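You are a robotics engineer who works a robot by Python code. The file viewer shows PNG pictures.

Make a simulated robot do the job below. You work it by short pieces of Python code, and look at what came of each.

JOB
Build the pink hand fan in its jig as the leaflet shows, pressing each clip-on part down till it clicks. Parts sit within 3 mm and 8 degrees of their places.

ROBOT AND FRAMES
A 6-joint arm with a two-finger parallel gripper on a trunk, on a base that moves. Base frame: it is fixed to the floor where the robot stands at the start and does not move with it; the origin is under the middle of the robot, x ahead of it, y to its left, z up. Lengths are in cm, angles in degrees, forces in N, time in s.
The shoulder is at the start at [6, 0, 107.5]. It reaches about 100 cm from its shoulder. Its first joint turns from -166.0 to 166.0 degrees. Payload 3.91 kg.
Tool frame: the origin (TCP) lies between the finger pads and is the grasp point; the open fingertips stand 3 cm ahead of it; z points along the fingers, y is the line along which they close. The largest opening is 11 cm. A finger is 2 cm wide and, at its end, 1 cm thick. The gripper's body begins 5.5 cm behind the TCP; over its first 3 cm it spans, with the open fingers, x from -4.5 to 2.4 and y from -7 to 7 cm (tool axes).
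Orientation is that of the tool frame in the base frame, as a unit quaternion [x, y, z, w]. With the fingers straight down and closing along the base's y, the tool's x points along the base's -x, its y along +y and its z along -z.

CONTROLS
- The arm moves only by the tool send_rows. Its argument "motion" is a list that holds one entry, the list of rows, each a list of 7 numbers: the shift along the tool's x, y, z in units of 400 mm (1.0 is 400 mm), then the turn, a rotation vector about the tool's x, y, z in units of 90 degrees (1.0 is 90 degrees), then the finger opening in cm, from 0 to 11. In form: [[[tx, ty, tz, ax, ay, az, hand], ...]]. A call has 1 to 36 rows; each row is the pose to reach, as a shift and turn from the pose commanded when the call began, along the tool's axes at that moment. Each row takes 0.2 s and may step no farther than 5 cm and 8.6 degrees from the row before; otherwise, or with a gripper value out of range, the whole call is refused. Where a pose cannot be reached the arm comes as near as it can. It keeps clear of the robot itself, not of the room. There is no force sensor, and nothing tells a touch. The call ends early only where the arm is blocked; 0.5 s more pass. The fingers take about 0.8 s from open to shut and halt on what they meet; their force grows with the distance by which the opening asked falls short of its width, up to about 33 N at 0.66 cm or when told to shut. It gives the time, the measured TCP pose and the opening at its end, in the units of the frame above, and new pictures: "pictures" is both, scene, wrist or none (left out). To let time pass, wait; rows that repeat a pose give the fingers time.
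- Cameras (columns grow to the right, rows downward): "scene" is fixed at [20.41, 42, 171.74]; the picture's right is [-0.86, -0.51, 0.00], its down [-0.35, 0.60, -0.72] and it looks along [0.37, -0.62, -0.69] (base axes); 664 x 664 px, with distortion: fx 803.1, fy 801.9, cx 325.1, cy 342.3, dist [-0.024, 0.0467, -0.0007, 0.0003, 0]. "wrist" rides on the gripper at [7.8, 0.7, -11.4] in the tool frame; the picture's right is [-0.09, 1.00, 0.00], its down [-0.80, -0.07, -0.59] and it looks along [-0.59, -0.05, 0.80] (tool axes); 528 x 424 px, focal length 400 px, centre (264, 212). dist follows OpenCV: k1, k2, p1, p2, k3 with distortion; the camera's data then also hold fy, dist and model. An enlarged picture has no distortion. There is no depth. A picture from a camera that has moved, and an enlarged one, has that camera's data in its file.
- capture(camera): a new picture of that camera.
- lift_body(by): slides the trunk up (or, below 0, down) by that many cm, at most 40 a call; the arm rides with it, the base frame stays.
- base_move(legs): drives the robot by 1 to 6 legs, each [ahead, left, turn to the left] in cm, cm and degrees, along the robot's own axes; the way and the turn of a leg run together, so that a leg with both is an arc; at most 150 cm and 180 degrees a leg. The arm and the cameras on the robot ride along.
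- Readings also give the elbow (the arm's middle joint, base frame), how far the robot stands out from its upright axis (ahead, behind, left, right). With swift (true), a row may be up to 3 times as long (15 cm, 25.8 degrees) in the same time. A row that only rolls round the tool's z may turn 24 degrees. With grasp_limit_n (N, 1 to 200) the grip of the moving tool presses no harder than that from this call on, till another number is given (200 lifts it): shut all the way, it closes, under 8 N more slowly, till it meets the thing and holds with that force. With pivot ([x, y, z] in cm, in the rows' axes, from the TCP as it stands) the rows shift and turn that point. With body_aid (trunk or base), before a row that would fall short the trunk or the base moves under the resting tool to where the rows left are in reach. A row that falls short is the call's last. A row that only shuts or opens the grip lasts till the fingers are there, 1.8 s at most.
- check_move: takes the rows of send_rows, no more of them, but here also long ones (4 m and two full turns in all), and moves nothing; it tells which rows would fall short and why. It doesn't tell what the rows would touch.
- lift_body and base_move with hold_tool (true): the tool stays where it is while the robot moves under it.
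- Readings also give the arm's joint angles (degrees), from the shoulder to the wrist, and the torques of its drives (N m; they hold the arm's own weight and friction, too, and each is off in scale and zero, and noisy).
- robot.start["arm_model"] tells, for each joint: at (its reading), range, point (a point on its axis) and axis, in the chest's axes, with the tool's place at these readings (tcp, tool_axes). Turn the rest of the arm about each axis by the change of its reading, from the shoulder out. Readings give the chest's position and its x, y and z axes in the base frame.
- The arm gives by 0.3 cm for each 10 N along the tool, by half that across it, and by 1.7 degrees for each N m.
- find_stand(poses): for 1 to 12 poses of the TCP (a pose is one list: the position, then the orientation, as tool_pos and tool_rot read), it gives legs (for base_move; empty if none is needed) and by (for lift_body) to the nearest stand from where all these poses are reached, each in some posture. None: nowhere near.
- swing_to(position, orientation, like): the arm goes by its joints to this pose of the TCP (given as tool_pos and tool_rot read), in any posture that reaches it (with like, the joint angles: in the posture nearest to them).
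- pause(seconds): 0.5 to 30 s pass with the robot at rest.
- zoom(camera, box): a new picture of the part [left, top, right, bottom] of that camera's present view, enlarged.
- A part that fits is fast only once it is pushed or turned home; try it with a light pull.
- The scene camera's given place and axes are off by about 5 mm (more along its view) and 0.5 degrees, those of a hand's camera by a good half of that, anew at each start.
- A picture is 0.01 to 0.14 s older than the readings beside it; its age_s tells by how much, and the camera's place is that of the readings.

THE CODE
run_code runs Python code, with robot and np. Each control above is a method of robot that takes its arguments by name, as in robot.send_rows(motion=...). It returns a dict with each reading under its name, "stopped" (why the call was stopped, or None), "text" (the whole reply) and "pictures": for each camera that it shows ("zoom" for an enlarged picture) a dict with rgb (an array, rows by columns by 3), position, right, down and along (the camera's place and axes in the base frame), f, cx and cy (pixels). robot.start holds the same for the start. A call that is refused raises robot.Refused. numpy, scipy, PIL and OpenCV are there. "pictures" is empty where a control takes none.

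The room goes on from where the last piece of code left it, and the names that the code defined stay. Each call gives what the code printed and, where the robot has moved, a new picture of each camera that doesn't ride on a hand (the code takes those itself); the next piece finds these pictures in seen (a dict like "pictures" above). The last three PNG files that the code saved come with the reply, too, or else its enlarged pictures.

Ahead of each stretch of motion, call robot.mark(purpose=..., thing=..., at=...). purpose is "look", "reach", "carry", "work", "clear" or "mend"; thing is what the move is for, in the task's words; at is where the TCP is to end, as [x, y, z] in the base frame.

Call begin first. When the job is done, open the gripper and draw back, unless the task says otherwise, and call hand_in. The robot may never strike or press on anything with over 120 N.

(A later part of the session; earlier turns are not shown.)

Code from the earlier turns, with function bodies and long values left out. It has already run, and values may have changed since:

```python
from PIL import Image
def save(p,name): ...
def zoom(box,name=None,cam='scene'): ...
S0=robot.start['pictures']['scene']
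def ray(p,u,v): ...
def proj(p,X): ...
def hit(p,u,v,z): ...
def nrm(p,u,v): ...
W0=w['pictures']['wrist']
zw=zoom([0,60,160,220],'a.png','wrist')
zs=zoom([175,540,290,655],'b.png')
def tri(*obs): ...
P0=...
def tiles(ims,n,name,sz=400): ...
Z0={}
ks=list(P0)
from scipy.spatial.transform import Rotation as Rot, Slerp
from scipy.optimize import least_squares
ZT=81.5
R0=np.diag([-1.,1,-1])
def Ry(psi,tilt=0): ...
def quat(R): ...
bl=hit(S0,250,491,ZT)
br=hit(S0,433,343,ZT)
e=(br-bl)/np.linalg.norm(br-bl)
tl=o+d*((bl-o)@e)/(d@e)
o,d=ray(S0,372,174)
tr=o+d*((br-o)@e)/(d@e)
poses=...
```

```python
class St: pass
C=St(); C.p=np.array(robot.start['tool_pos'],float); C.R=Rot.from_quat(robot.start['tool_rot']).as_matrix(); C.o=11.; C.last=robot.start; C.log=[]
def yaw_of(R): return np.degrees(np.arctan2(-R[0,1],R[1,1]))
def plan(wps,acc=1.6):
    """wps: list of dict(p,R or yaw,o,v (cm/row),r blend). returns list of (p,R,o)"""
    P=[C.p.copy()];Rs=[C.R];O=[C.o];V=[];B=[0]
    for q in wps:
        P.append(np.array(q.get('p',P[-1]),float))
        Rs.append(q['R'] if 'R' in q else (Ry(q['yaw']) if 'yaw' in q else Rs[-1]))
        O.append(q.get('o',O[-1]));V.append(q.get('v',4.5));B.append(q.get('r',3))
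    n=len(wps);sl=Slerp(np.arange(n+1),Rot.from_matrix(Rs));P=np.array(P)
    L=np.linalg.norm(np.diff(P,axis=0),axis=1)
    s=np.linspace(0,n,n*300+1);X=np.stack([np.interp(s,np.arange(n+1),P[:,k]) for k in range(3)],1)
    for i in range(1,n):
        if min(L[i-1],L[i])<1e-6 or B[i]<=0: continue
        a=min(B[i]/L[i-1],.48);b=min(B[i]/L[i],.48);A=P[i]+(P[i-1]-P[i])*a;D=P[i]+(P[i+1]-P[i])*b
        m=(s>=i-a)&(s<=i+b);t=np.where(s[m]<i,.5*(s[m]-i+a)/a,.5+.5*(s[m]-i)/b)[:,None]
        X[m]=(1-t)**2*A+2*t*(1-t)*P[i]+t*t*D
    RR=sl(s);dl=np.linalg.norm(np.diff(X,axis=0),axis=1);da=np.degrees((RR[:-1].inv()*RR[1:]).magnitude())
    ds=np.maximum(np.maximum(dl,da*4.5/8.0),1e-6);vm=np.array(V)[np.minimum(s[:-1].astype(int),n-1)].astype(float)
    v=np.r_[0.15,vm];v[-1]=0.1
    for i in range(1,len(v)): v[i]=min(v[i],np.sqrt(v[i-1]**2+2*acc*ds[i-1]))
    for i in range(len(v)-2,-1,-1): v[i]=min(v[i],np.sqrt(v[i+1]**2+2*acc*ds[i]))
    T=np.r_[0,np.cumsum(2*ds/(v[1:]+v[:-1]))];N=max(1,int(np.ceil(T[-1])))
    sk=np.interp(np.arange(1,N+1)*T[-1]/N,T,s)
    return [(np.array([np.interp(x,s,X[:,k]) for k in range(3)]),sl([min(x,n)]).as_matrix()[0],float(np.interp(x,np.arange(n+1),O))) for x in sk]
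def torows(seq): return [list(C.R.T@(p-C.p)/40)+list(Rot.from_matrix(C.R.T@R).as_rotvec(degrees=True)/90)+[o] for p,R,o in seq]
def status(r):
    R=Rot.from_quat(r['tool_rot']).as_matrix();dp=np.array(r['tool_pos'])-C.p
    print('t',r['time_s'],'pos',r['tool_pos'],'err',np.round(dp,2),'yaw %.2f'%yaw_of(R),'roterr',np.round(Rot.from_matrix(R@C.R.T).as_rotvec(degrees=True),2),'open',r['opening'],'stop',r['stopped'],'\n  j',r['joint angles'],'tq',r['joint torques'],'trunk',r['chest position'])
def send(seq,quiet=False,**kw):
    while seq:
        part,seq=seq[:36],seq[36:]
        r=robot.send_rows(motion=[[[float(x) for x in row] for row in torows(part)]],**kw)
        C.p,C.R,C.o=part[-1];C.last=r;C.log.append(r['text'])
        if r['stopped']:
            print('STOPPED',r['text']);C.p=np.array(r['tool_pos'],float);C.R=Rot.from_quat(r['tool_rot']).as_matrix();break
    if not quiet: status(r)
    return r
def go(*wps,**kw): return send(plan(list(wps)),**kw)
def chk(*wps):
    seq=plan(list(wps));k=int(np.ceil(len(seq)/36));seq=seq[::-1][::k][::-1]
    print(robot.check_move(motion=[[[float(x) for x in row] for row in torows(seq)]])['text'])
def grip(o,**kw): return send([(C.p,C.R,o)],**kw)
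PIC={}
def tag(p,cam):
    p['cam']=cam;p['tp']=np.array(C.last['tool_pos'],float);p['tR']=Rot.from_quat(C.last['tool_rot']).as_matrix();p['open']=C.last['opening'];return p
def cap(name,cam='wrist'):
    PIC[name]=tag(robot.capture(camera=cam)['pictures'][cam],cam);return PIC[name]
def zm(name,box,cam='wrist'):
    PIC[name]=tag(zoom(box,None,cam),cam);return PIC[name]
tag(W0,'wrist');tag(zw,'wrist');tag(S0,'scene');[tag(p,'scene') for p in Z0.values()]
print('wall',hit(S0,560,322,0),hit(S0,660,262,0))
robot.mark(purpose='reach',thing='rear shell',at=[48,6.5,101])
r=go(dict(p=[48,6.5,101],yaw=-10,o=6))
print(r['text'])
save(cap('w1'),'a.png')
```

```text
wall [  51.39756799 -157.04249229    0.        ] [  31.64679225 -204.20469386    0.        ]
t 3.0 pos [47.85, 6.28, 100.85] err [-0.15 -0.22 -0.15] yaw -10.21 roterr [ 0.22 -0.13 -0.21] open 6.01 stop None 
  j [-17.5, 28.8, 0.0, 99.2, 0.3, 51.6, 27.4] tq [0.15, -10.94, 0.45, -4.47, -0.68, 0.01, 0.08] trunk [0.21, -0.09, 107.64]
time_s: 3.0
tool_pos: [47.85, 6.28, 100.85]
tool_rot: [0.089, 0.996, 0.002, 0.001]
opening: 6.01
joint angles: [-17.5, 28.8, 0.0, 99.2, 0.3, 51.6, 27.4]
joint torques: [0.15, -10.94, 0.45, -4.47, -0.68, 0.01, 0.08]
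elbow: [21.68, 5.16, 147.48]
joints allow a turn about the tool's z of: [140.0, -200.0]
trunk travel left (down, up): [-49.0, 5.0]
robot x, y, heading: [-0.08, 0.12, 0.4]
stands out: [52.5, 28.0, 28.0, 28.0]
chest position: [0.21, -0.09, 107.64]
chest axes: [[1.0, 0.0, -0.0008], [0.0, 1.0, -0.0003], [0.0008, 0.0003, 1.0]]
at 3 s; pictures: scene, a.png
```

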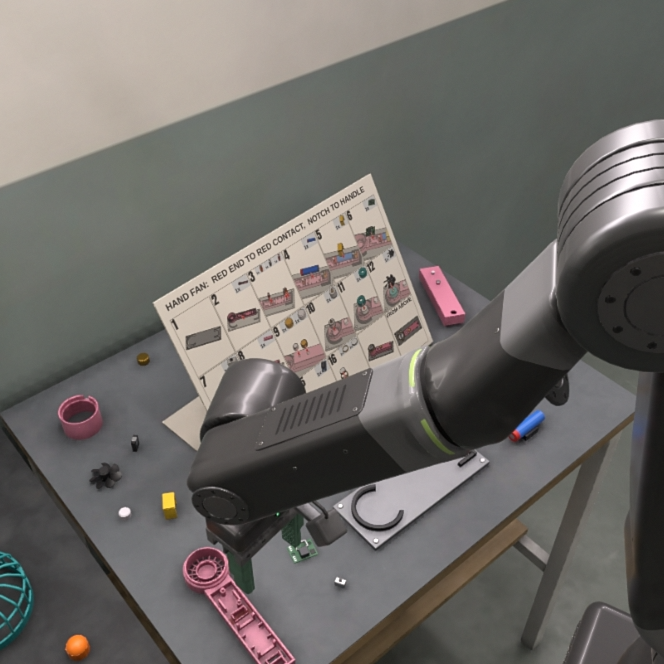

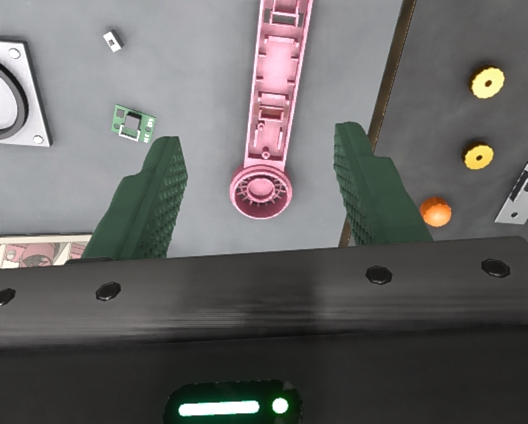

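```python
zm('s1r',[440,330,664,554],'scene');zm('s1u',[340,440,664,664],'scene');zm('s1g',[170,440,394,664],'scene')
tiles([PIC[k]['rgb'] for k in('s1r','s1u','s1g')],3,'a.png',600)
zm('w1a',[180,0,340,128]);zm('w1b',[180,110,340,238]);zm('w1c',[0,20,180,164])
tiles([PIC[k]['rgb'] for k in('w1a','w1b','w1c')],3,'b.png',528)
```

```text
at 3 s; pictures: a.png, b.png
```

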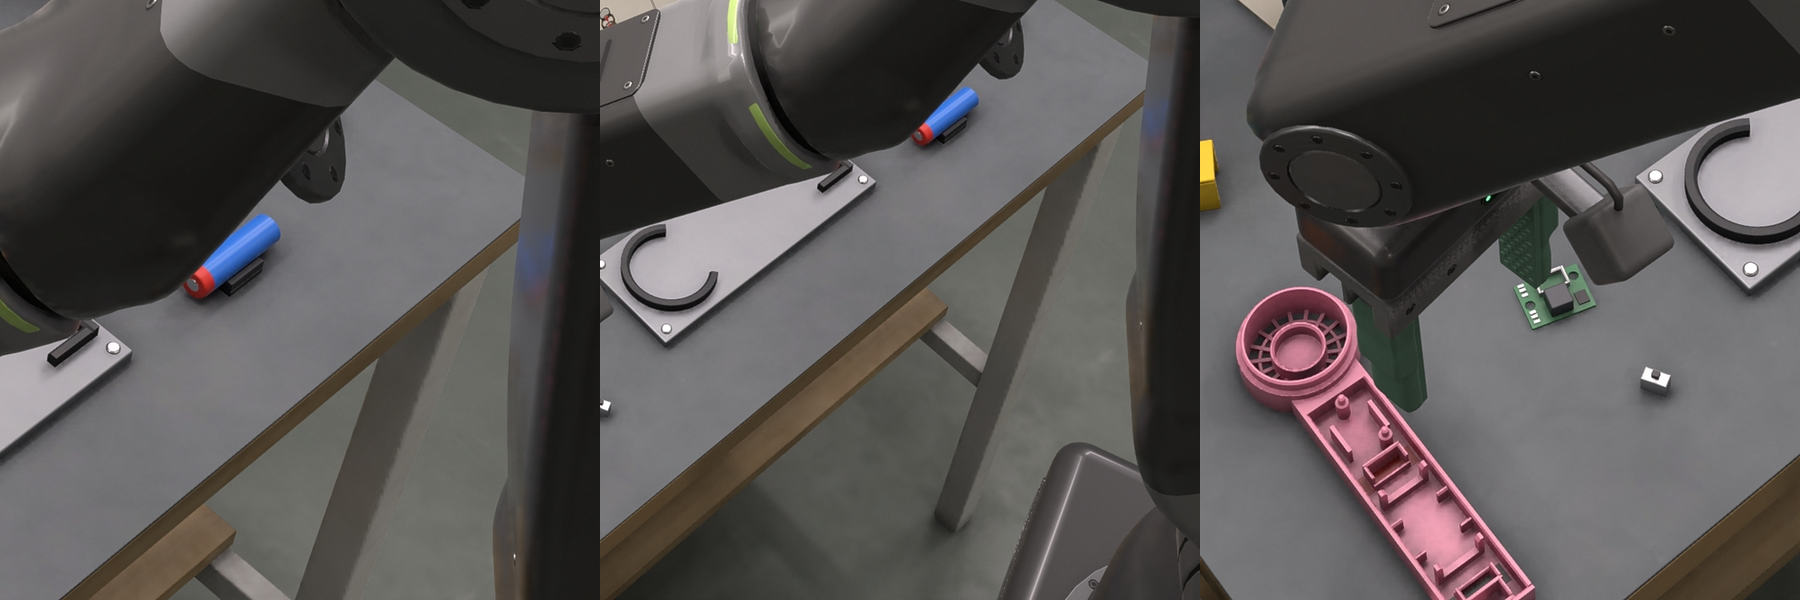

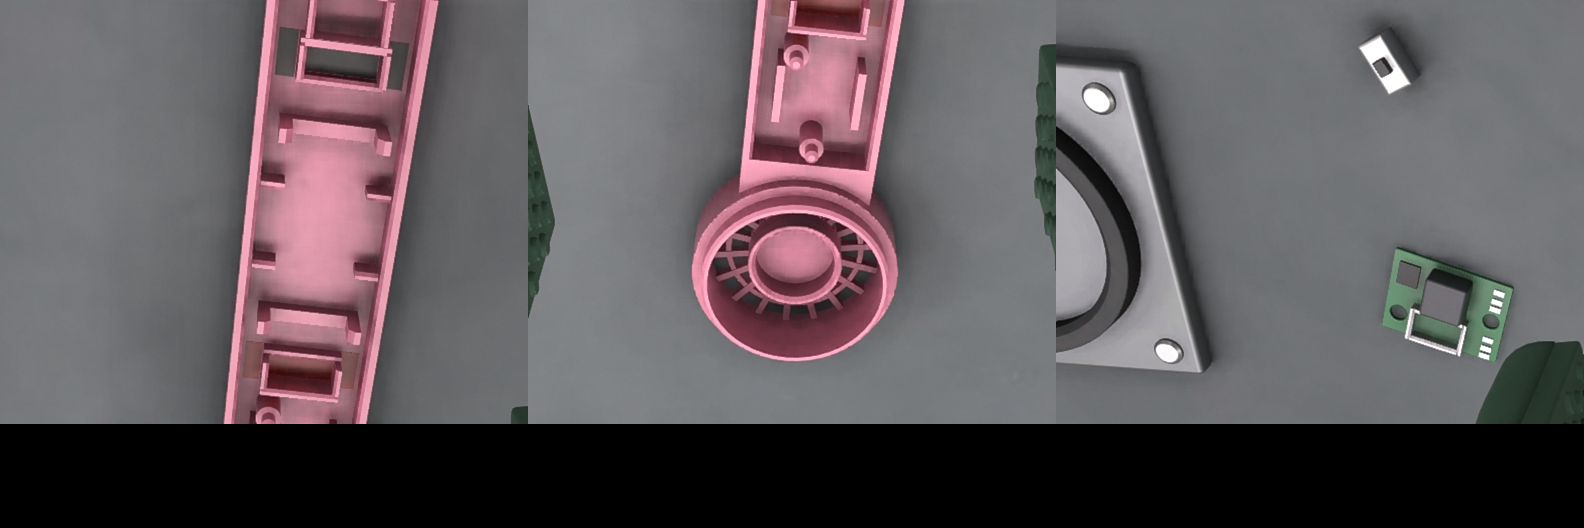

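```python
for k,p in Z0.items(): PIC['z_'+k]=p
PIC['zw']=zw;PIC['W0']=W0;PIC['S0']=S0
CAL={'wrist':np.zeros(6),'scene':np.zeros(6)};PN={}
def pkey(p): return tuple(np.round(np.r_[p['position'],p['along']],4))
def cor(p,cal=None,pn=None):
    if isinstance(p,str): p=PIC[p]
    cal=CAL if cal is None else cal;pn=PN if pn is None else pn
    x=cal[p['cam']];M=np.c_[p['right'],p['down'],p['along']];M=Rot.from_matrix(M).as_matrix()
    pos=np.array(p['position'])+M@x[:3];M=M@Rot.from_rotvec(np.radians(x[3:])).as_matrix()
    k=pkey(p)
    if p['cam']=='wrist' and k in pn:
        D=Rot.from_rotvec(np.radians(pn[k][3:])).as_matrix();pos=p['tp']+D@(pos-p['tp'])+pn[k][:3];M=D@M
    q=dict(p);q.update(position=pos,right=M[:,0],down=M[:,1],along=M[:,2]);return q
OBS=[];LM={}
def ob(pic,**kw):
    for k,uv in kw.items():
        OBS[:]=[o for o in OBS if not(o[0]==pic and o[1]==k)];OBS.append((pic,k,np.array(uv,float)))
SP=(0.04,0.08);EXTRA=[]
def BA(show=True,sig=1.0):
    names=sorted({o[1] for o in OBS});names=[n for n in names if sum(o[1]==n for o in OBS)>1]
    obs=[o for o in OBS if o[1] in names]
    keys=sorted({pkey(PIC[o[0]]) for o in obs if PIC[o[0]]['cam']=='wrist'})
    X0=[LM[n] if n in LM else tri(*[(cor(o[0]),*o[2]) for o in obs if o[1]==n])[0] for n in names]
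    pics=sorted({o[0] for o in obs});idx={pn_:[i for i,o in enumerate(obs) if o[0]==pn_] for pn_ in pics}
    li=np.array([names.index(o[1]) for o in obs]);UV=np.array([o[2] for o in obs])
    def un(x): return {'wrist':x[:6],'scene':x[6:12]},{k:x[12+6*i:18+6*i] for i,k in enumerate(keys)},x[12+6*len(keys):].reshape(-1,3)
    def f(x):
        cal,pn,X=un(x);r=np.zeros((len(obs),2))
        for k in pics: r[idx[k]]=proj(cor(k,cal,pn),X[li[idx[k]]])-UV[idx[k]]
        w=np.array([1/(sig*max(1,PIC[o[0]]['f']/(5000 if PIC[o[0]]['cam']=='scene' else 2000))) for o in obs])
        ex=[e(cal,pn,dict(zip(names,X))) for e in EXTRA]
        return np.concatenate([(r*w[:,None]).ravel(),x[:3]/.3,x[3:6]/.3,x[6:9]/[.5,.5,1],x[9:12]/.5,(x[12:12+6*len(keys)].reshape(-1,6)/np.repeat(SP,3)).ravel()]+[np.ravel(e) for e in ex])
    x0=np.r_[CAL['wrist'],CAL['scene'],np.ravel([PN.get(k,np.zeros(6)) for k in keys]),np.ravel(X0)]
    s=least_squares(f,x0,loss='soft_l1',f_scale=2);cal,pn,X=un(s.x);CAL.update(cal);PN.update(pn);LM.update(zip(names,X))
    sd=np.sqrt(np.diag(np.linalg.inv(s.jac.T@s.jac)))
    r=s.fun[:2*len(obs)].reshape(-1,2)
    if show:
        print('wrist',np.round(cal['wrist'],2),np.round(sd[:6],2),'\nscene',np.round(cal['scene'],2),'rms',np.round(r.std(),2))
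        print('pose noise',[np.round(pn[k],2).tolist() for k in keys][-8:])
        print('bad',[(o[0],o[1],np.round(e,1).tolist()) for o,e in zip(obs,r) if np.abs(e).max()>2])
        print({n:np.round(LM[n],2).tolist() for n in names})
def H(pic,u,v,z): return np.round(hit(cor(pic),u,v,z),2)
def T(*a): return tri(*[(cor(a[i]),*a[i+1]) for i in range(0,len(a),2)])
ob('w1c',jA=(42.5,98),jB=(112.5,350.5),sw=(326,68),ph1=(342.5,312),ph2=(435.5,321))
ob('z_jig',jA=(199,528.5),jB=(60,393.5),jC=(471,101),jD=(612.5,215))
ob('z_switch',sw=(203*1.66,188*1.66));ob('z_pcb',ph1=(260*1.66,135*1.66),ph2=(109*1.66,238*1.66))
ob('w1b',sp2=(268,65),sp1=(283,157));ob('z_shell',sp2=(369,347),sp1=(276,279))
ob('zw',sp2=(160,307))
BA()
def big(names,name='a.png',k=2):
    ims=[Image.fromarray(PIC[n]['rgb']) for n in names];out=Image.new('RGB',(sum(i.width for i in ims)*k,max(i.height for i in ims)*k));x=0
    for i in ims: out.paste(i.resize((i.width*k,i.height*k),Image.BICUBIC),(x,0));x+=i.width*k
    out.save(name)
big(['w1a'],'a.png');big(['w1b'],'b.png');big(['s1g'],'c.png')
```

```text
wrist [ 0.04 -0.1   0.06 -0.06 -0.07 -0.24] [0.28 0.28 0.3  0.25 0.25 0.21] 
scene [ 0.13 -0.3  -0.53  0.28  0.54  0.27] rms 0.14
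pose noise [[0.0, -0.01, 0.0, -0.02, -0.01, -0.0], [-0.0, 0.01, -0.01, 0.01, 0.0, 0.01]]
bad []
{'jA': [43.18, -11.75, 80.73], 'jB': [49.84, -14.04, 80.89], 'ph1': [51.04, -7.85, 79.23], 'ph2': [51.87, -5.09, 79.71], 'sp1': [56.34, 4.29, 81.38], 'sp2': [53.7, 4.6, 81.38], 'sw': [44.38, -4.28, 81.0]}
at 3 s; pictures: a.png, b.png, c.png
```

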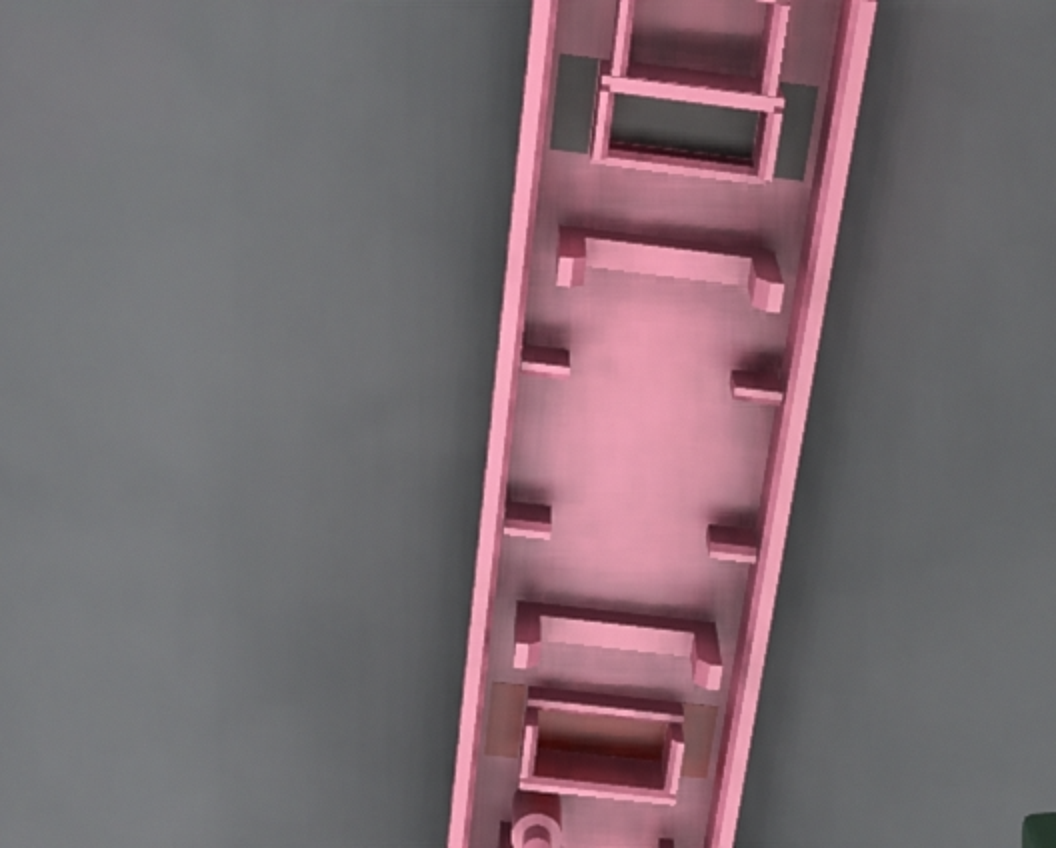

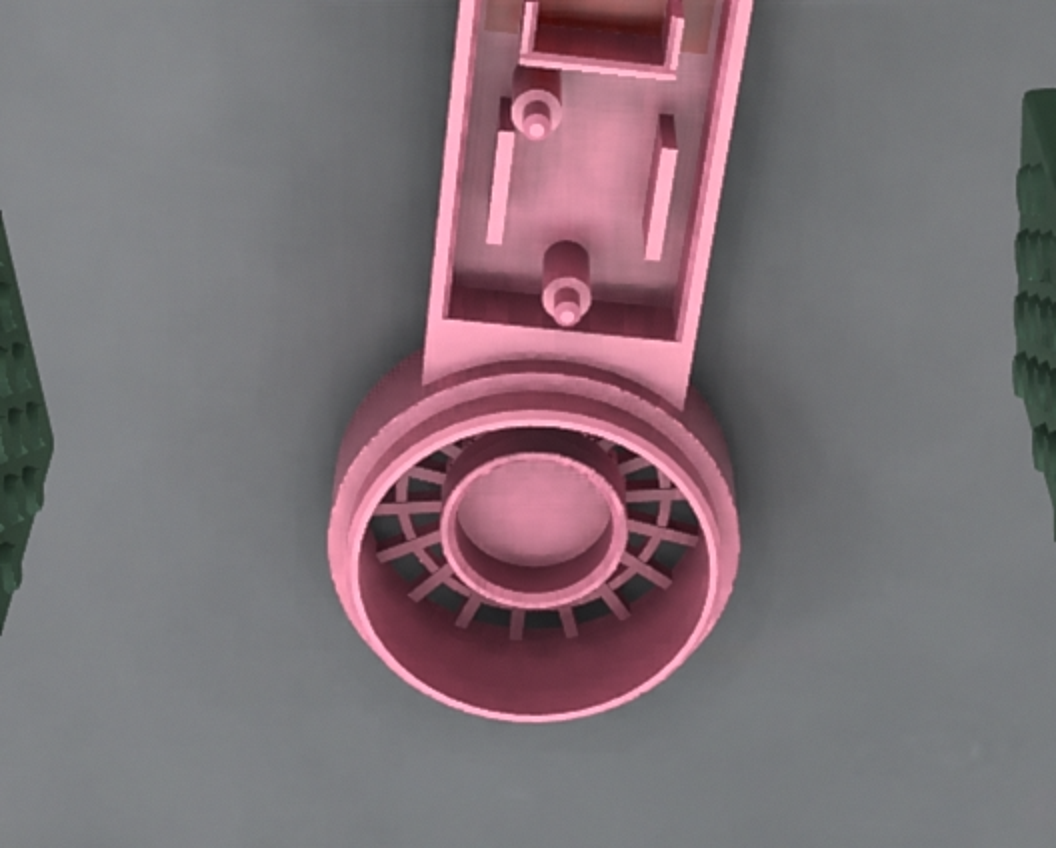

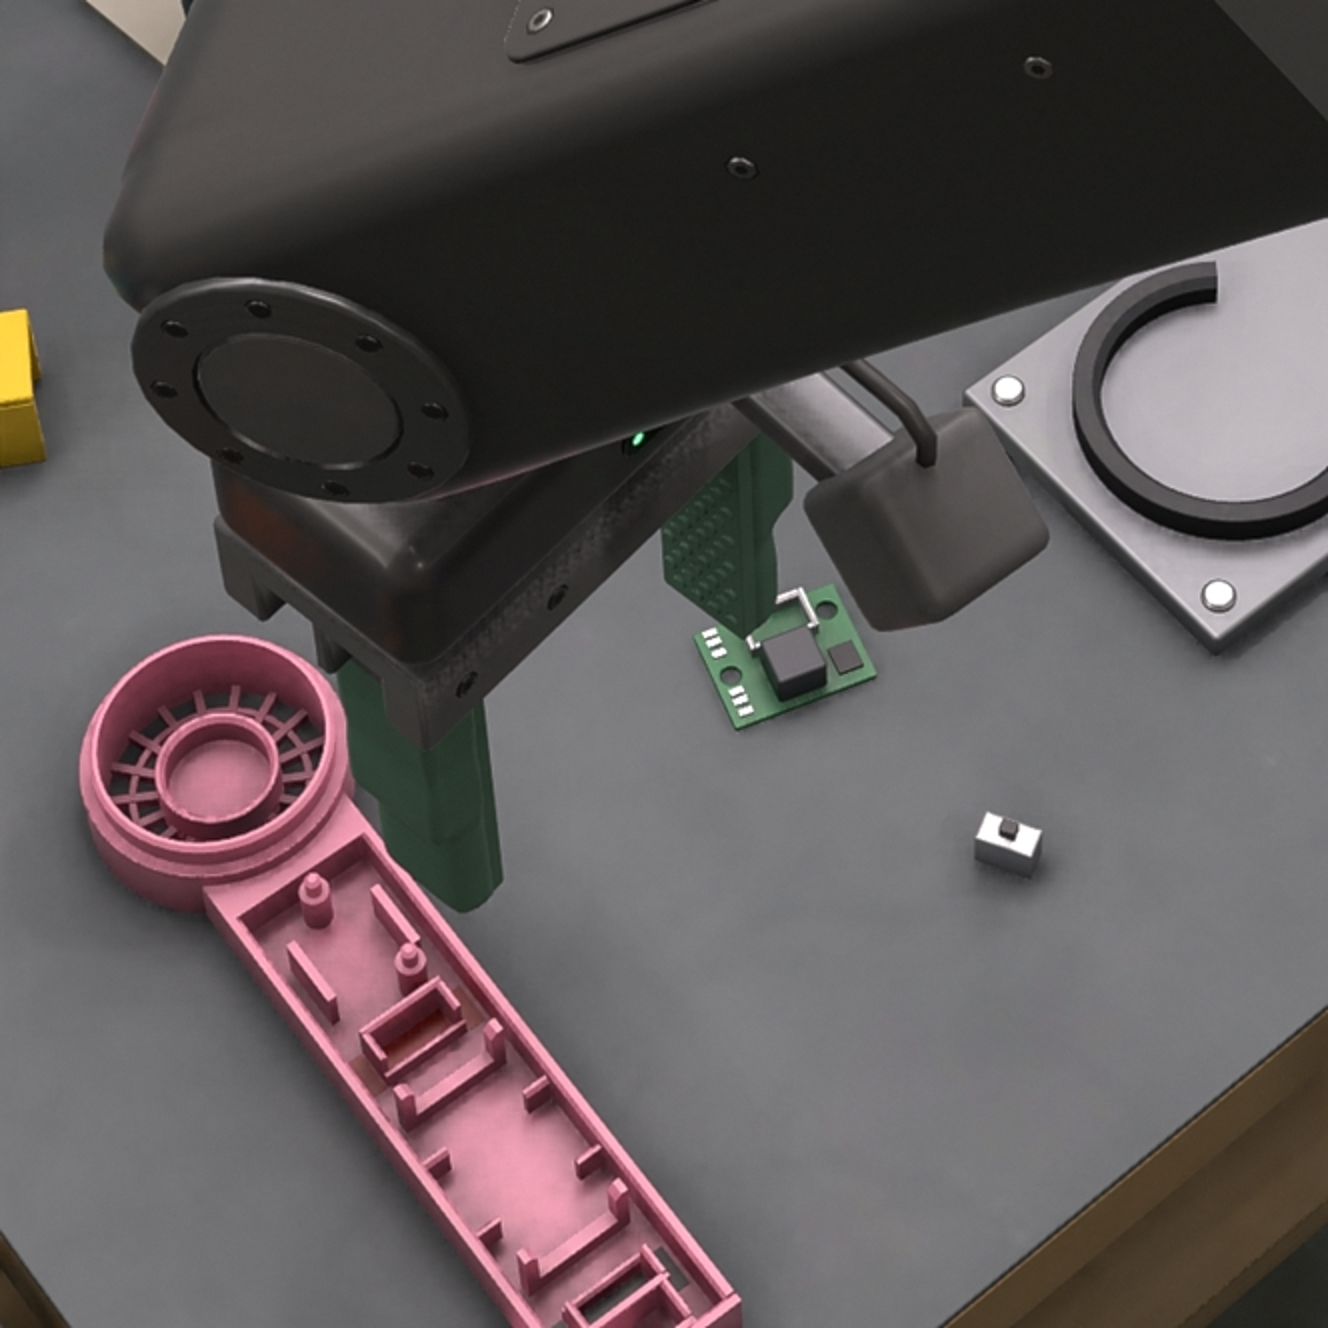

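```python
Image.fromarray(PIC['zw']['rgb'][80:340,110:260]).resize((600,1040),Image.BICUBIC).save('a.png')
for z in (80.3,80.8):
  a=H('w1b',423/2,383/2,z);b=H('w1a',533/2,0,z);c=H('w1b',685/2,408/2,z);d=H('w1a',867/2,0,z)
  print(a,b,c,d,np.degrees(np.arctan2(*(a-b)[[1,0]])),np.degrees(np.arctan2(*(c-d)[[1,0]])),np.linalg.norm(a-c))
for k in('w1','W0'):
  p=PIC[k];M=np.c_[p['right'],p['down'],p['along']];print(p['tR'].T@(p['position']-p['tp']),np.round(p['tR'].T@M,4).tolist())
```

```text
[57.44  1.96 80.3 ] [44.62  7.05 80.3 ] [58.78  5.37 80.3 ] [45.56 10.52 80.3 ] -21.654853557898402 -21.283961671799446 3.6638367867578396
[57.16  2.06 80.8 ] [44.55  7.07 80.8 ] [58.48  5.41 80.8 ] [45.47 10.49 80.8 ] -21.668109021820417 -21.329097577734615 3.60068049124051
[  8.06597855   0.70432597 -11.37037884] [[-0.0872, -0.8015, -0.5916], [0.9962, -0.072, -0.0493], [-0.003, -0.5937, 0.8047]]
[  8.15274515   0.70725485 -11.36515451] [[-0.0873, -0.8, -0.5935], [0.9962, -0.0698, -0.0522], [0.0003, -0.5959, 0.8031]]
at 3 s; pictures: a.png
```

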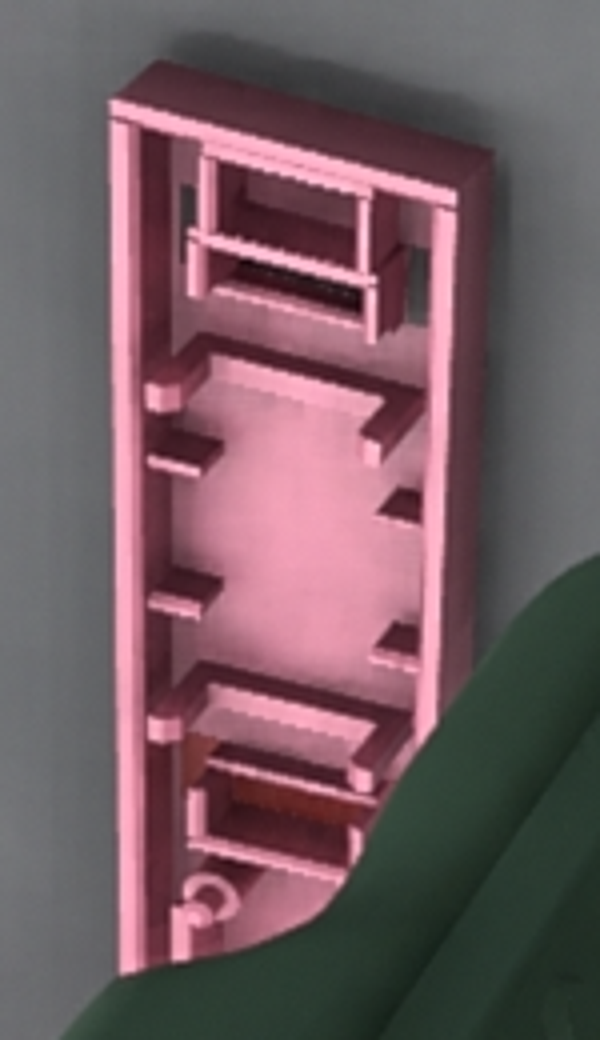

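```python
def sc(k,x0=0,y0=0): return lambda u,v:(x0+(u+.5)/k-.5,y0+(v+.5)/k-.5)
h=sc(2);q=sc(4,110,80)
ob('zw',sp2=q(198,913),dL=q(190,235),dR=q(375,282),u1L=q(163,393),u1R=q(373,450),u2L=q(163,723),u2R=q(364,776))
ob('w1a',dL=h(602,82),dR=h(782,104),u1L=h(567,273),u1R=h(766,297),u2L=h(525,655),u2R=h(707,675))
ob('w1b',sp2=h(536,129),sp1=h(567,315))
ob('s1g',u2L=h(493,1026),u2R=h(403,1089),u1L=h(618,1185),u1R=h(527,1255),sp1=h(313,880),sp2=h(409,950),jA=h(1219,594),jB=h(1008,389),sw=h(1009,826),ph1=h(826,609),ph2=h(731,675))
BA()
def dirv(a): return np.array([np.cos(np.radians(a)),np.sin(np.radians(a)),0])
g=LM['sp1']-3.2*dirv(-21.5);print(g)
robot.mark(purpose='reach',thing='rear shell',at=[g[0],g[1],88])
r=go(dict(p=[g[0],g[1],88],yaw=-21.5))
cap('w2');zm('w2a',[170,0,350,144]);zm('w2b',[170,110,350,254]);zm('w2c',[0,0,180,144])
big(['w2'],'a.png',1);big(['w2a'],'b.png');big(['w2b'],'c.png')
```

```text
wrist [ 0.04 -0.02  0.08  0.07 -0.06 -0.2 ] [0.28 0.27 0.3  0.25 0.21 0.21] 
scene [ 0.3  -0.14 -0.61  0.36  0.47  0.34] rms 0.3
pose noise [[0.0, -0.0, 0.0, -0.02, -0.01, 0.01], [-0.0, 0.01, -0.0, 0.01, 0.01, -0.0]]
bad []
{'dL': [45.49, 7.6, 80.96], 'dR': [46.21, 9.42, 80.93], 'jA': [43.2, -11.8, 80.62], 'jB': [49.9, -14.17, 80.68], 'ph1': [50.97, -7.72, 79.46], 'ph2': [51.83, -5.02, 79.84], 'sp1': [56.33, 4.32, 81.41], 'sp2': [53.69, 4.62, 81.39], 'sw': [44.4, -4.33, 80.86], 'u1L': [47.18, 6.75, 81.29], 'u1R': [48.03, 8.82, 81.21], 'u2L': [51.23, 5.15, 81.31], 'u2R': [52.09, 7.2, 81.24]}
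[53.35547494  5.48910465 81.40770246]
t 5.3 pos [53.19, 5.47, 87.94] err [-0.17 -0.02 -0.06] yaw -21.56 roterr [ 0.34 -0.06 -0.06] open 6.01 stop None 
  j [-14.3, 48.1, 0.0, 93.8, 0.3, 37.9, 35.6] tq [0.18, -15.23, 0.82, -2.81, -0.61, -0.05, 0.09] trunk [0.26, -0.08, 107.64]
at 5 s; pictures: scene, a.png, b.png, c.png
```

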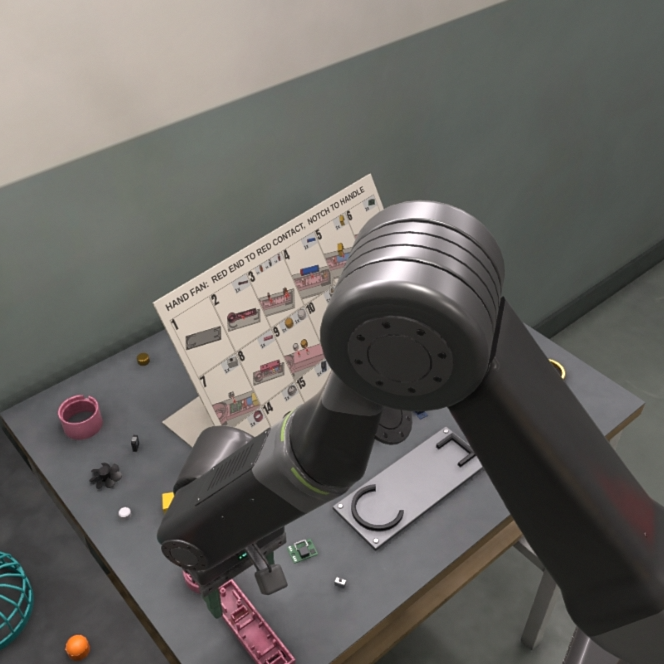

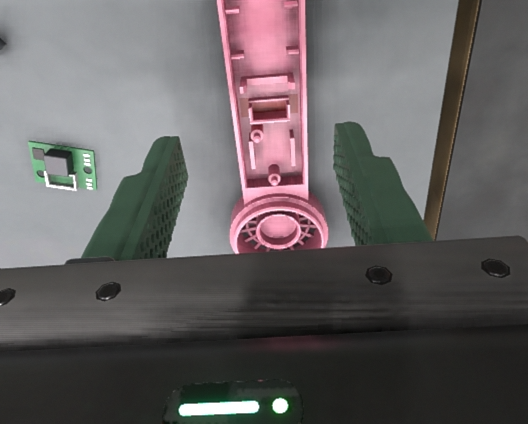

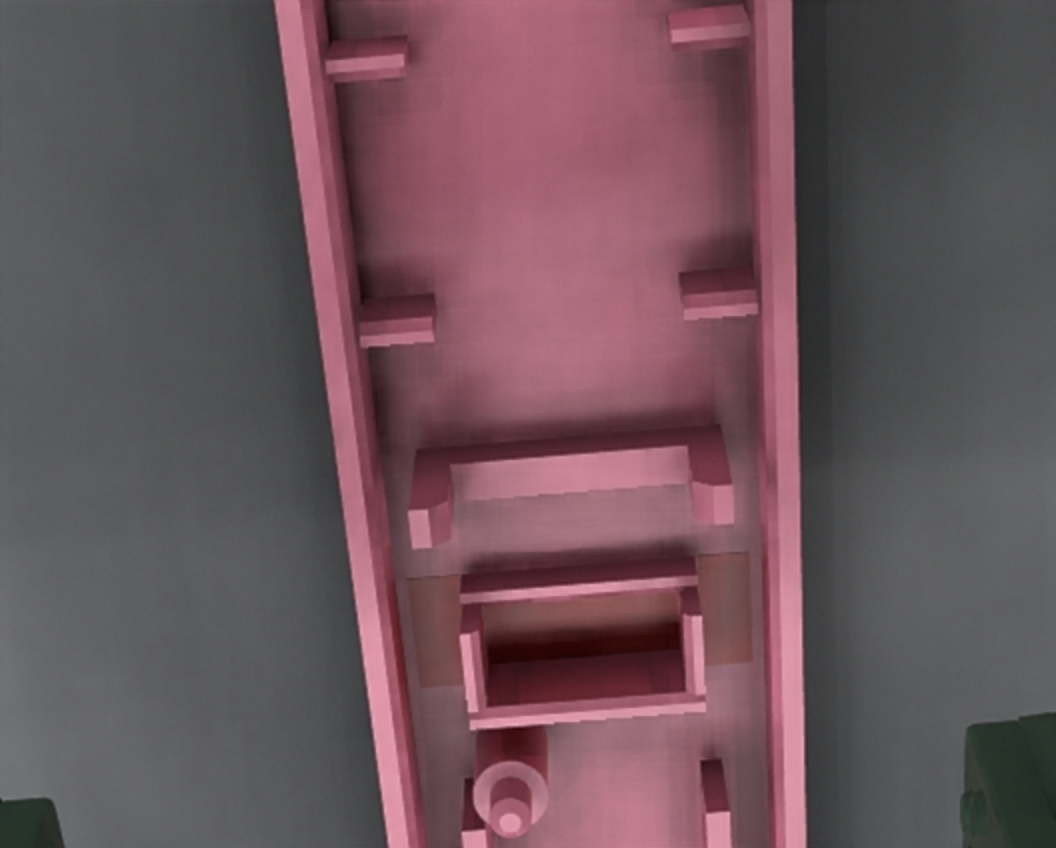

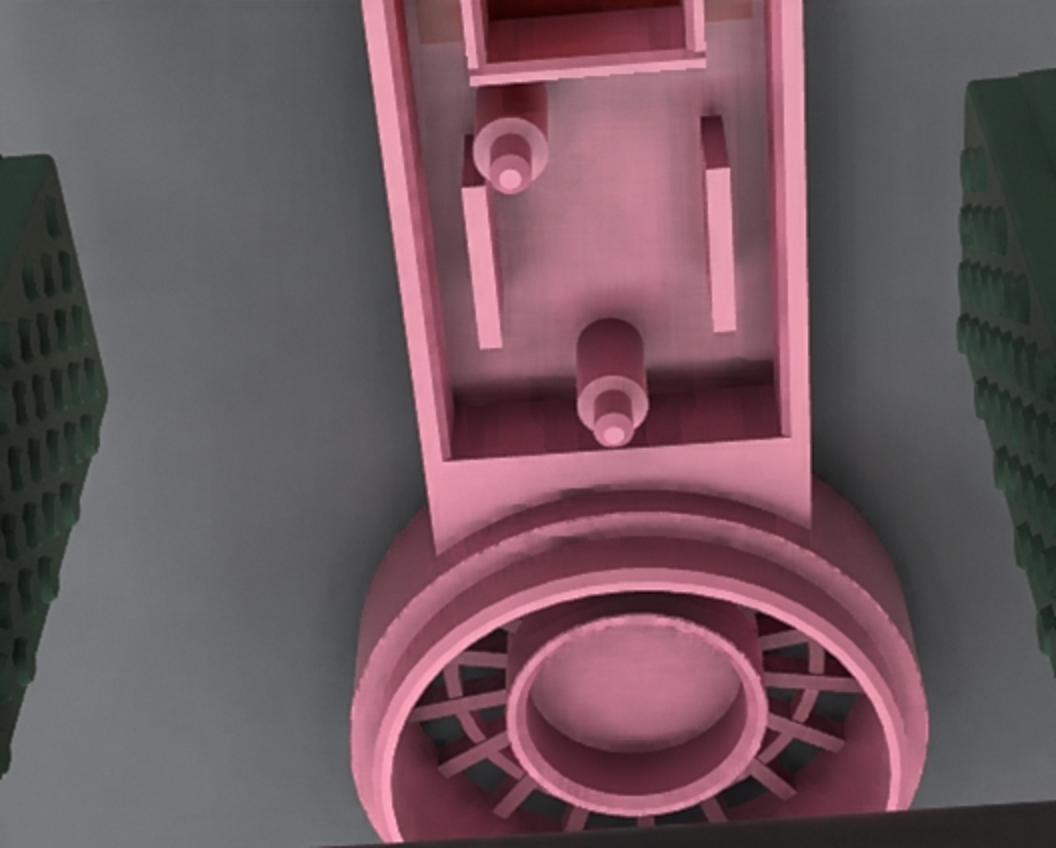

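```python
ob('w2a',u2L=h(420,528),u2R=h(720,503),sp2=h(510,822),rb1=h(469,728),rb2=h(707,711),rf1=h(461,597),rf2=h(698,581))
ob('w2b',sp2=h(510,178),sp1=h(614,434),c1=h(444,461),c2=h(791,436),k1=h(436,555),k2=h(811,529),e1=h(481,349),e2=h(736,330))
ob('w1b',c1=h(443,319),c2=h(682,341),k1=h(423,384),k2=h(685,409),e1=h(486,243),e2=h(661,260),rb1=h(519,65),rb2=h(675,79))
ob('w1a',rf1=h(527,704),rf2=h(684,718))
ob('s1g',c1=h(366,834),c2=h(237,920),k1=h(347,797),k2=h(204,890))
zm('w2p',[10,130,110,210]);zm('w2fl',[120,115,220,195]);zm('w2fr',[310,105,410,185])
tiles([PIC[k]['rgb'] for k in('w2p','w2fl','w2fr')],3,'a.png',528)
BA()
def tooly(pic,u,v,y):
    p=cor(pic,pn={});o,d=ray(p,u,v);o=p['tR'].T@(o-p['tp']);d=p['tR'].T@d;return np.round(o+d*(y-o[1])/d[1],2)
def toolz(pic,u,v,z):
    p=cor(pic,pn={});o,d=ray(p,u,v);o=p['tR'].T@(o-p['tp']);d=p['tR'].T@d;return np.round(o+d*(z-o[2])/d[2],2)
for uv in[(51,156),(107,392),(968,83),(958,325)]: print(toolz('w2b',*h(*uv),3))
for uv in[(116,141),(131,178),(401,118),(395,158)]: print(toolz('W0',*uv,3))
```

```text
wrist [-0.09  0.2   0.2  -0.17 -0.1  -0.13] [0.25 0.27 0.29 0.2  0.16 0.2 ] 
scene [ 0.44 -0.   -0.44  0.6   0.38  0.7 ] rms 0.44
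pose noise [[-0.0, -0.01, 0.01, -0.05, -0.0, -0.01], [0.03, 0.03, 0.01, 0.05, -0.03, -0.02], [-0.02, -0.02, -0.02, -0.01, 0.02, 0.03]]
bad [('w1a', 'u2R', [2.1, 0.6])]
{'c1': [56.58, 2.42, 81.02], 'c2': [57.78, 5.41, 81.0], 'dL': [45.84, 7.41, 81.14], 'dR': [46.56, 9.22, 81.11], 'e1': [55.68, 3.28, 80.99], 'e2': [56.39, 5.46, 81.25], 'jA': [43.54, -12.02, 80.64], 'jB': [50.31, -14.56, 80.52], 'k1': [57.41, 1.9, 81.14], 'k2': [58.78, 5.2, 81.08], 'ph1': [51.09, -7.6, 80.22], 'ph2': [52.07, -5.09, 80.25], 'rb1': [53.38, 4.37, 81.01], 'rb2': [54.14, 6.21, 80.94], 'rf1': [52.56, 4.71, 80.38], 'rf2': [53.28, 6.55, 80.44], 'sp1': [56.64, 4.12, 81.67], 'sp2': [54.01, 4.44, 81.64], 'sw': [44.74, -4.51, 80.98], 'u1L': [47.53, 6.56, 81.47], 'u1R': [48.37, 8.63, 81.39], 'u2L': [51.56, 4.94, 81.51], 'u2R': [52.4, 7.05, 81.52]}
[ 0.88 -3.49  3.  ]
[-0.97 -3.48  3.  ]
[0.88 2.61 3.  ]
[-0.94  2.57  3.  ]
[ 1.21 -5.9   3.  ]
[-0.52 -5.8   3.  ]
[1.23 5.18 3.  ]
[-0.5   5.14  3.  ]
at 5 s; pictures: a.png
```

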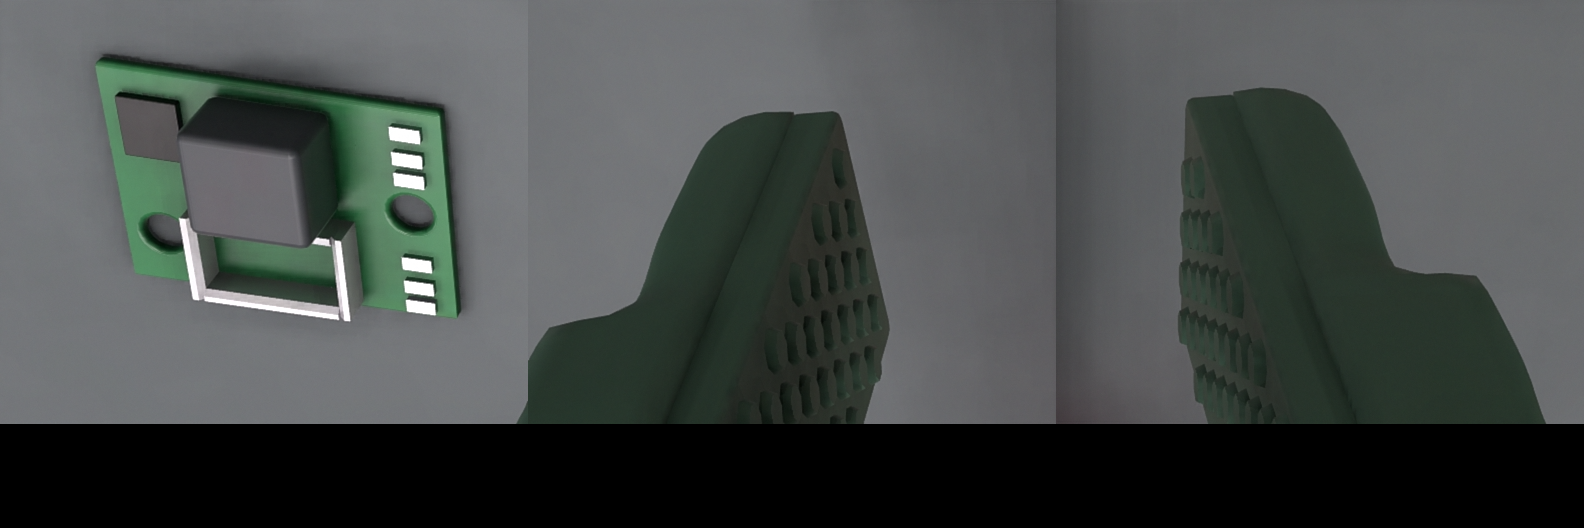

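```python
for k in('W0','zw','w1','w1a','w2','w2b','w2p'):
  p=PIC[k];M=np.c_[p['right'],p['down'],p['along']];print(k,p['position'],p['tp'],np.round(p['tR'].T@(p['position']-p['tp']),2),np.round(Rot.from_matrix(p['tR'].T@M).as_euler('xyz',degrees=True),2),p['f'],p['cx'],p['cy'])
print(C.last['text']);print(C.p)
print(robot.capture(camera='wrist').keys())
Image.fromarray(PIC['W0']['rgb'][100:200,70:450]).resize((1520,400),Image.BICUBIC).save('a.png')
```

```text
W0 [ 29.26  33.1  125.28] [ 37.39  32.37 113.9 ] [  8.15   0.71 -11.37] [-3.657e+01 -2.000e-02  9.500e+01] 400.5 264.0 212.0
zw [ 29.26  33.1  125.28] [ 37.39  32.37 113.9 ] [  8.15   0.71 -11.37] [-3.657e+01 -2.000e-02  9.500e+01] 1061.2 699.6 402.8
w1 [ 40.01   8.36 112.21] [ 47.85   6.28 100.85] [  8.07   0.7  -11.37] [-36.42   0.17  95.  ] 400.5 264.0 212.0
w1a [ 40.01   8.36 112.21] [ 47.85   6.28 100.85] [  8.07   0.7  -11.37] [-36.42   0.17  95.  ] 1321.5 277.2 699.6
w2 [46.1   8.89 99.34] [53.19  5.47 87.94] [  7.86   0.64 -11.39] [-3.664e+01 -5.000e-02  9.511e+01] 400.5 264.0 212.0
w2b [46.1   8.89 99.34] [53.19  5.47 87.94] [  7.86   0.64 -11.39] [-3.664e+01 -5.000e-02  9.511e+01] 1174.7 275.7 300.0
w2p [46.1   8.89 99.34] [53.19  5.47 87.94] [  7.86   0.64 -11.39] [-3.664e+01 -5.000e-02  9.511e+01] 2114.4 1341.1 433.8
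time_s: 5.3
tool_pos: [53.19, 5.47, 87.94]
tool_rot: [0.187, 0.982, 0.003, 0.0]
opening: 6.01
joint angles: [-14.3, 48.1, 0.0, 93.8, 0.3, 37.9, 35.6]
joint torques: [0.18, -15.23, 0.82, -2.81, -0.61, -0.05, 0.09]
elbow: [33.62, 7.39, 139.87]
joints allow a turn about the tool's z of: [130.0, -200.0]
trunk travel left (down, up): [-49.0, 5.0]
robot x, y, heading: [-0.08, 0.12, 0.4]
stands out: [58.0, 28.0, 28.0, 28.0]
chest position: [0.26, -0.08, 107.64]
chest axes: [[1.0, 0.0, -0.0013], [0.0, 1.0, -0.0004], [0.0013, 0.0004, 1.0]]
[53.35547494  5.48910465 88.        ]
dict_keys(['stopped', 'text', 'taken', 'pictures'])
at 5 s; pictures: a.png
```

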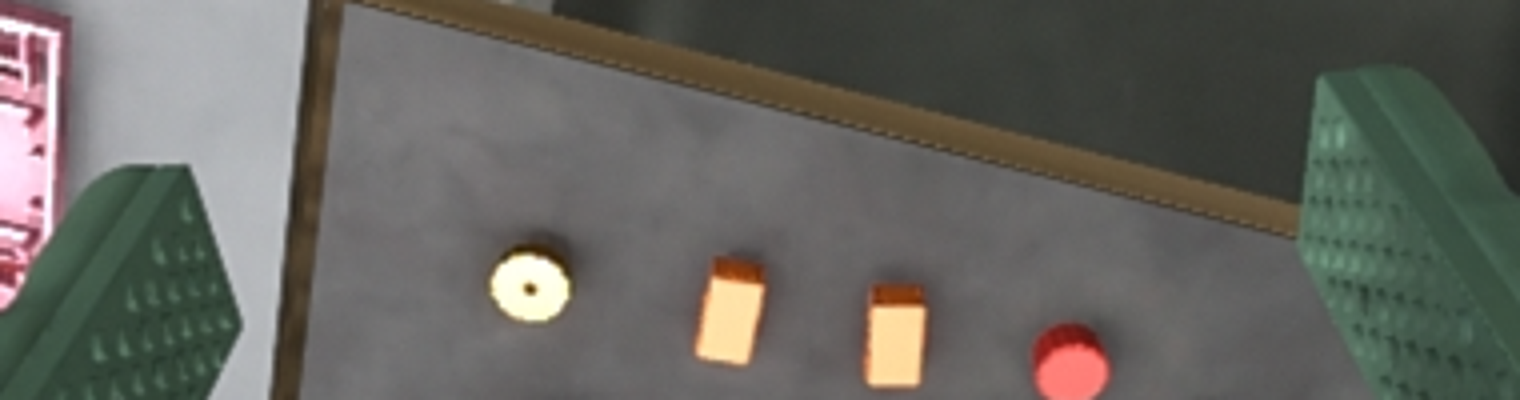

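```python
XP=np.array([7.8,0.7,-11.4]);XR=Rot.from_euler('xyz',[-36.55,0,95.0],degrees=True).as_matrix()
def tool0(p):
    if 't0' not in p:
        M=Rot.from_matrix(np.c_[p['right'],p['down'],p['along']]).as_matrix();Rc=M@XR.T;pc=np.array(p['position'])-Rc@XP
        p['tc']=(pc,Rc);p['t0']=((pc+p['tp'])/2,Rot.from_matrix([Rc,p['tR']]).mean().as_matrix())
    return p['t0']
def toolpose(p,pn=None):
    if isinstance(p,str): p=PIC[p]
    pn=PN if pn is None else pn;tp,tR=tool0(p);k=pkey(p)
    if k in pn: tp=tp+pn[k][:3];tR=Rot.from_rotvec(np.radians(pn[k][3:])).as_matrix()@tR
    return tp,tR
def cor(p,cal=None,pn=None,tool=False):
    if isinstance(p,str): p=PIC[p]
    cal=CAL if cal is None else cal;x=cal[p['cam']]
    if p['cam']=='scene':
        M=Rot.from_matrix(np.c_[p['right'],p['down'],p['along']]).as_matrix()
        pos=np.array(p['position'])+M@x[:3];M=M@Rot.from_rotvec(np.radians(x[3:])).as_matrix()
    else:
        tp,tR=(np.zeros(3),np.eye(3)) if tool else toolpose(p,pn)
        pos=tp+tR@(XP+x[:3]);M=tR@XR@Rot.from_rotvec(np.radians(x[3:])).as_matrix()
    q=dict(p);q.update(position=pos,right=M[:,0],down=M[:,1],along=M[:,2]);return q
def toolz(pic,u,v,z): return np.round(hit(cor(pic,tool=True),u,v,z),3)
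FO=[('W0',1,-1,116.6,141.1),('W0',-1,-1,130.1,180.4),('W0',1,1,399.6,118.4),('W0',-1,1,394.4,159.6),('w2fl',1,-1,308,113),('w2fl',-1,-1,361,330),('w2fr',1,1,133,99)]
def fing(cal,pn,L):
    r=[]
    for pic,sx,sy,u,v in FO:
        p=cor(pic,cal,tool=True);r.append((proj(p,[sx*.92,sy*(p['open']/2+.05),3])[0]-[u,v])/(p['f']/16*.03))
    return np.array(r)
EXTRA[:]=[fing];SP=(0.08,0.1);CAL['wrist'][:]=0;PN.clear()
ob('w2p',ph2=(410,213),ph1=(164,233))
BA();print(np.round(fing(CAL,PN,LM),1).tolist())
for k in('W0','w1','w2'): tp,tR=toolpose(k);print(np.round(tp,2),np.round(tp-PIC[k]['tp'],2),np.round(tp-PIC[k]['tc'][0],2))
tp,tR=toolpose('w2')
for n in('k1','k2','c1','c2','u2L','u2R','u1L','u1R','dL','dR','sp1'): print(n,np.round(tR.T@(LM[n]-tp),2))
print('table',T('zw',q(160,60),'s1g',h(741,1295)))
```

```text
wrist [-0.19  0.21 -0.02 -0.1  -0.02 -0.01] [0.05 0.05 0.04 0.19 0.16 0.13] 
scene [ 0.33 -0.09 -0.69  0.45  0.31  0.75] rms 0.42
pose noise [[0.03, -0.04, 0.04, -0.07, -0.04, 0.02], [0.01, 0.1, -0.0, 0.05, 0.02, -0.03], [-0.02, -0.04, -0.04, -0.01, 0.01, 0.04]]
bad []
{'c1': [56.68, 2.81, 81.01], 'c2': [57.88, 5.8, 81.0], 'dL': [45.91, 7.82, 81.18], 'dR': [46.63, 9.63, 81.15], 'e1': [55.77, 3.67, 80.98], 'e2': [56.48, 5.85, 81.25], 'jA': [43.58, -11.58, 80.73], 'jB': [50.29, -14.0, 80.77], 'k1': [57.51, 2.28, 81.12], 'k2': [58.88, 5.59, 81.07], 'ph1': [51.27, -7.36, 79.93], 'ph2': [52.24, -4.84, 79.96], 'rb1': [53.45, 4.77, 81.04], 'rb2': [54.21, 6.6, 80.99], 'rf1': [52.64, 5.11, 80.42], 'rf2': [53.35, 6.95, 80.49], 'sp1': [56.73, 4.51, 81.67], 'sp2': [54.09, 4.83, 81.65], 'sw': [44.8, -4.11, 81.0], 'u1L': [47.6, 6.97, 81.51], 'u1R': [48.45, 9.03, 81.43], 'u2L': [51.63, 5.33, 81.53], 'u2R': [52.48, 7.44, 81.54]}
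[[0.4, 0.2], [0.1, 0.1], [0.4, -0.1], [0.4, 1.2], [0.2, 0.0], [-0.7, -1.6], [-0.8, 0.0]]
[ 37.24  32.33 113.93] [-0.15 -0.04  0.03] [ 0.2  -0.04  0.06]
[ 47.72   6.42 100.82] [-0.13  0.14 -0.03] [0.14 0.05 0.02]
[53.13  5.4  87.9 ] [-0.06 -0.07 -0.04] [ 0.01 -0.01 -0.04]
k1 [-5.22 -1.32  6.77]
k2 [-5.28  2.25  6.83]
c1 [-4.25 -1.14  6.88]
c2 [-4.27  2.09  6.9 ]
u2L [ 1.36 -0.64  6.36]
u2R [1.35 1.63 6.36]
u1L [ 5.72 -0.61  6.39]
u1R [5.69 1.62 6.48]
dL [ 7.6  -0.44  6.71]
dR [7.59 1.51 6.75]
sp1 [-3.68  0.47  6.22]
table (array([45.41,  5.96, 77.08]), [0.09, 0.09])
at 5 s; pictures: none, as the robot has not moved
```

```python
def resync(pic,w=1.0):
    tp,tR=toolpose(pic);dr=Rot.from_matrix(tR@C.R.T).as_rotvec()
    print('resync',np.round(tp-C.p,2),np.round(np.degrees(dr),2));C.p=C.p+w*(tp-C.p);C.R=Rot.from_rotvec(w*dr).as_matrix()@C.R
resync('w2')
tp,tR=toolpose('w2');g=tp+tR@np.array([-1.0,0.49,0]);print(g)
robot.mark(purpose='reach',thing='rear shell',at=[g[0],g[1],83.05])
r=go(dict(p=[g[0],g[1],85.5],yaw=-21.8,o=5.2,r=1.5,v=2),dict(p=[g[0],g[1],83.05],o=4.8,v=1.5))
cap('w3');zm('w3a',[170,0,350,144]);zm('w3b',[170,110,350,254])
r=grip(3.0)
cap('w4');zm('w4a',[170,0,350,144]);zm('w4b',[170,110,350,254])
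tiles([PIC[k]['rgb'] for k in('w3a','w3b','w4a','w4b')],2,'a.png',528)
```

```text
resync [-0.23 -0.09 -0.1 ] [ 0.28 -0.08 -0.07]
[54.23856281  5.4860376  87.89796707]
t 7.0 pos [54.27, 5.6, 83.11] err [0.03 0.11 0.06] yaw -21.56 roterr [-0.32  0.18  0.24] open 4.81 stop None 
  j [-14.3, 54.7, 0.0, 91.5, -0.4, 33.9, 36.3] tq [0.51, -16.31, 0.77, -2.4, -0.41, 0.07, -0.13] trunk [0.15, -0.0, 107.6]
t 7.8 pos [54.36, 5.54, 83.13] err [0.12 0.05 0.08] yaw -21.56 roterr [-0.02 -0.11  0.24] open 3.56 stop None 
  j [-14.2, 54.6, 0.0, 91.7, -0.1, 33.6, 35.9] tq [0.36, -16.43, 0.59, -2.04, -0.36, 0.03, -0.08] trunk [0.14, -0.0, 107.6]
at 8 s; pictures: scene, a.png
```

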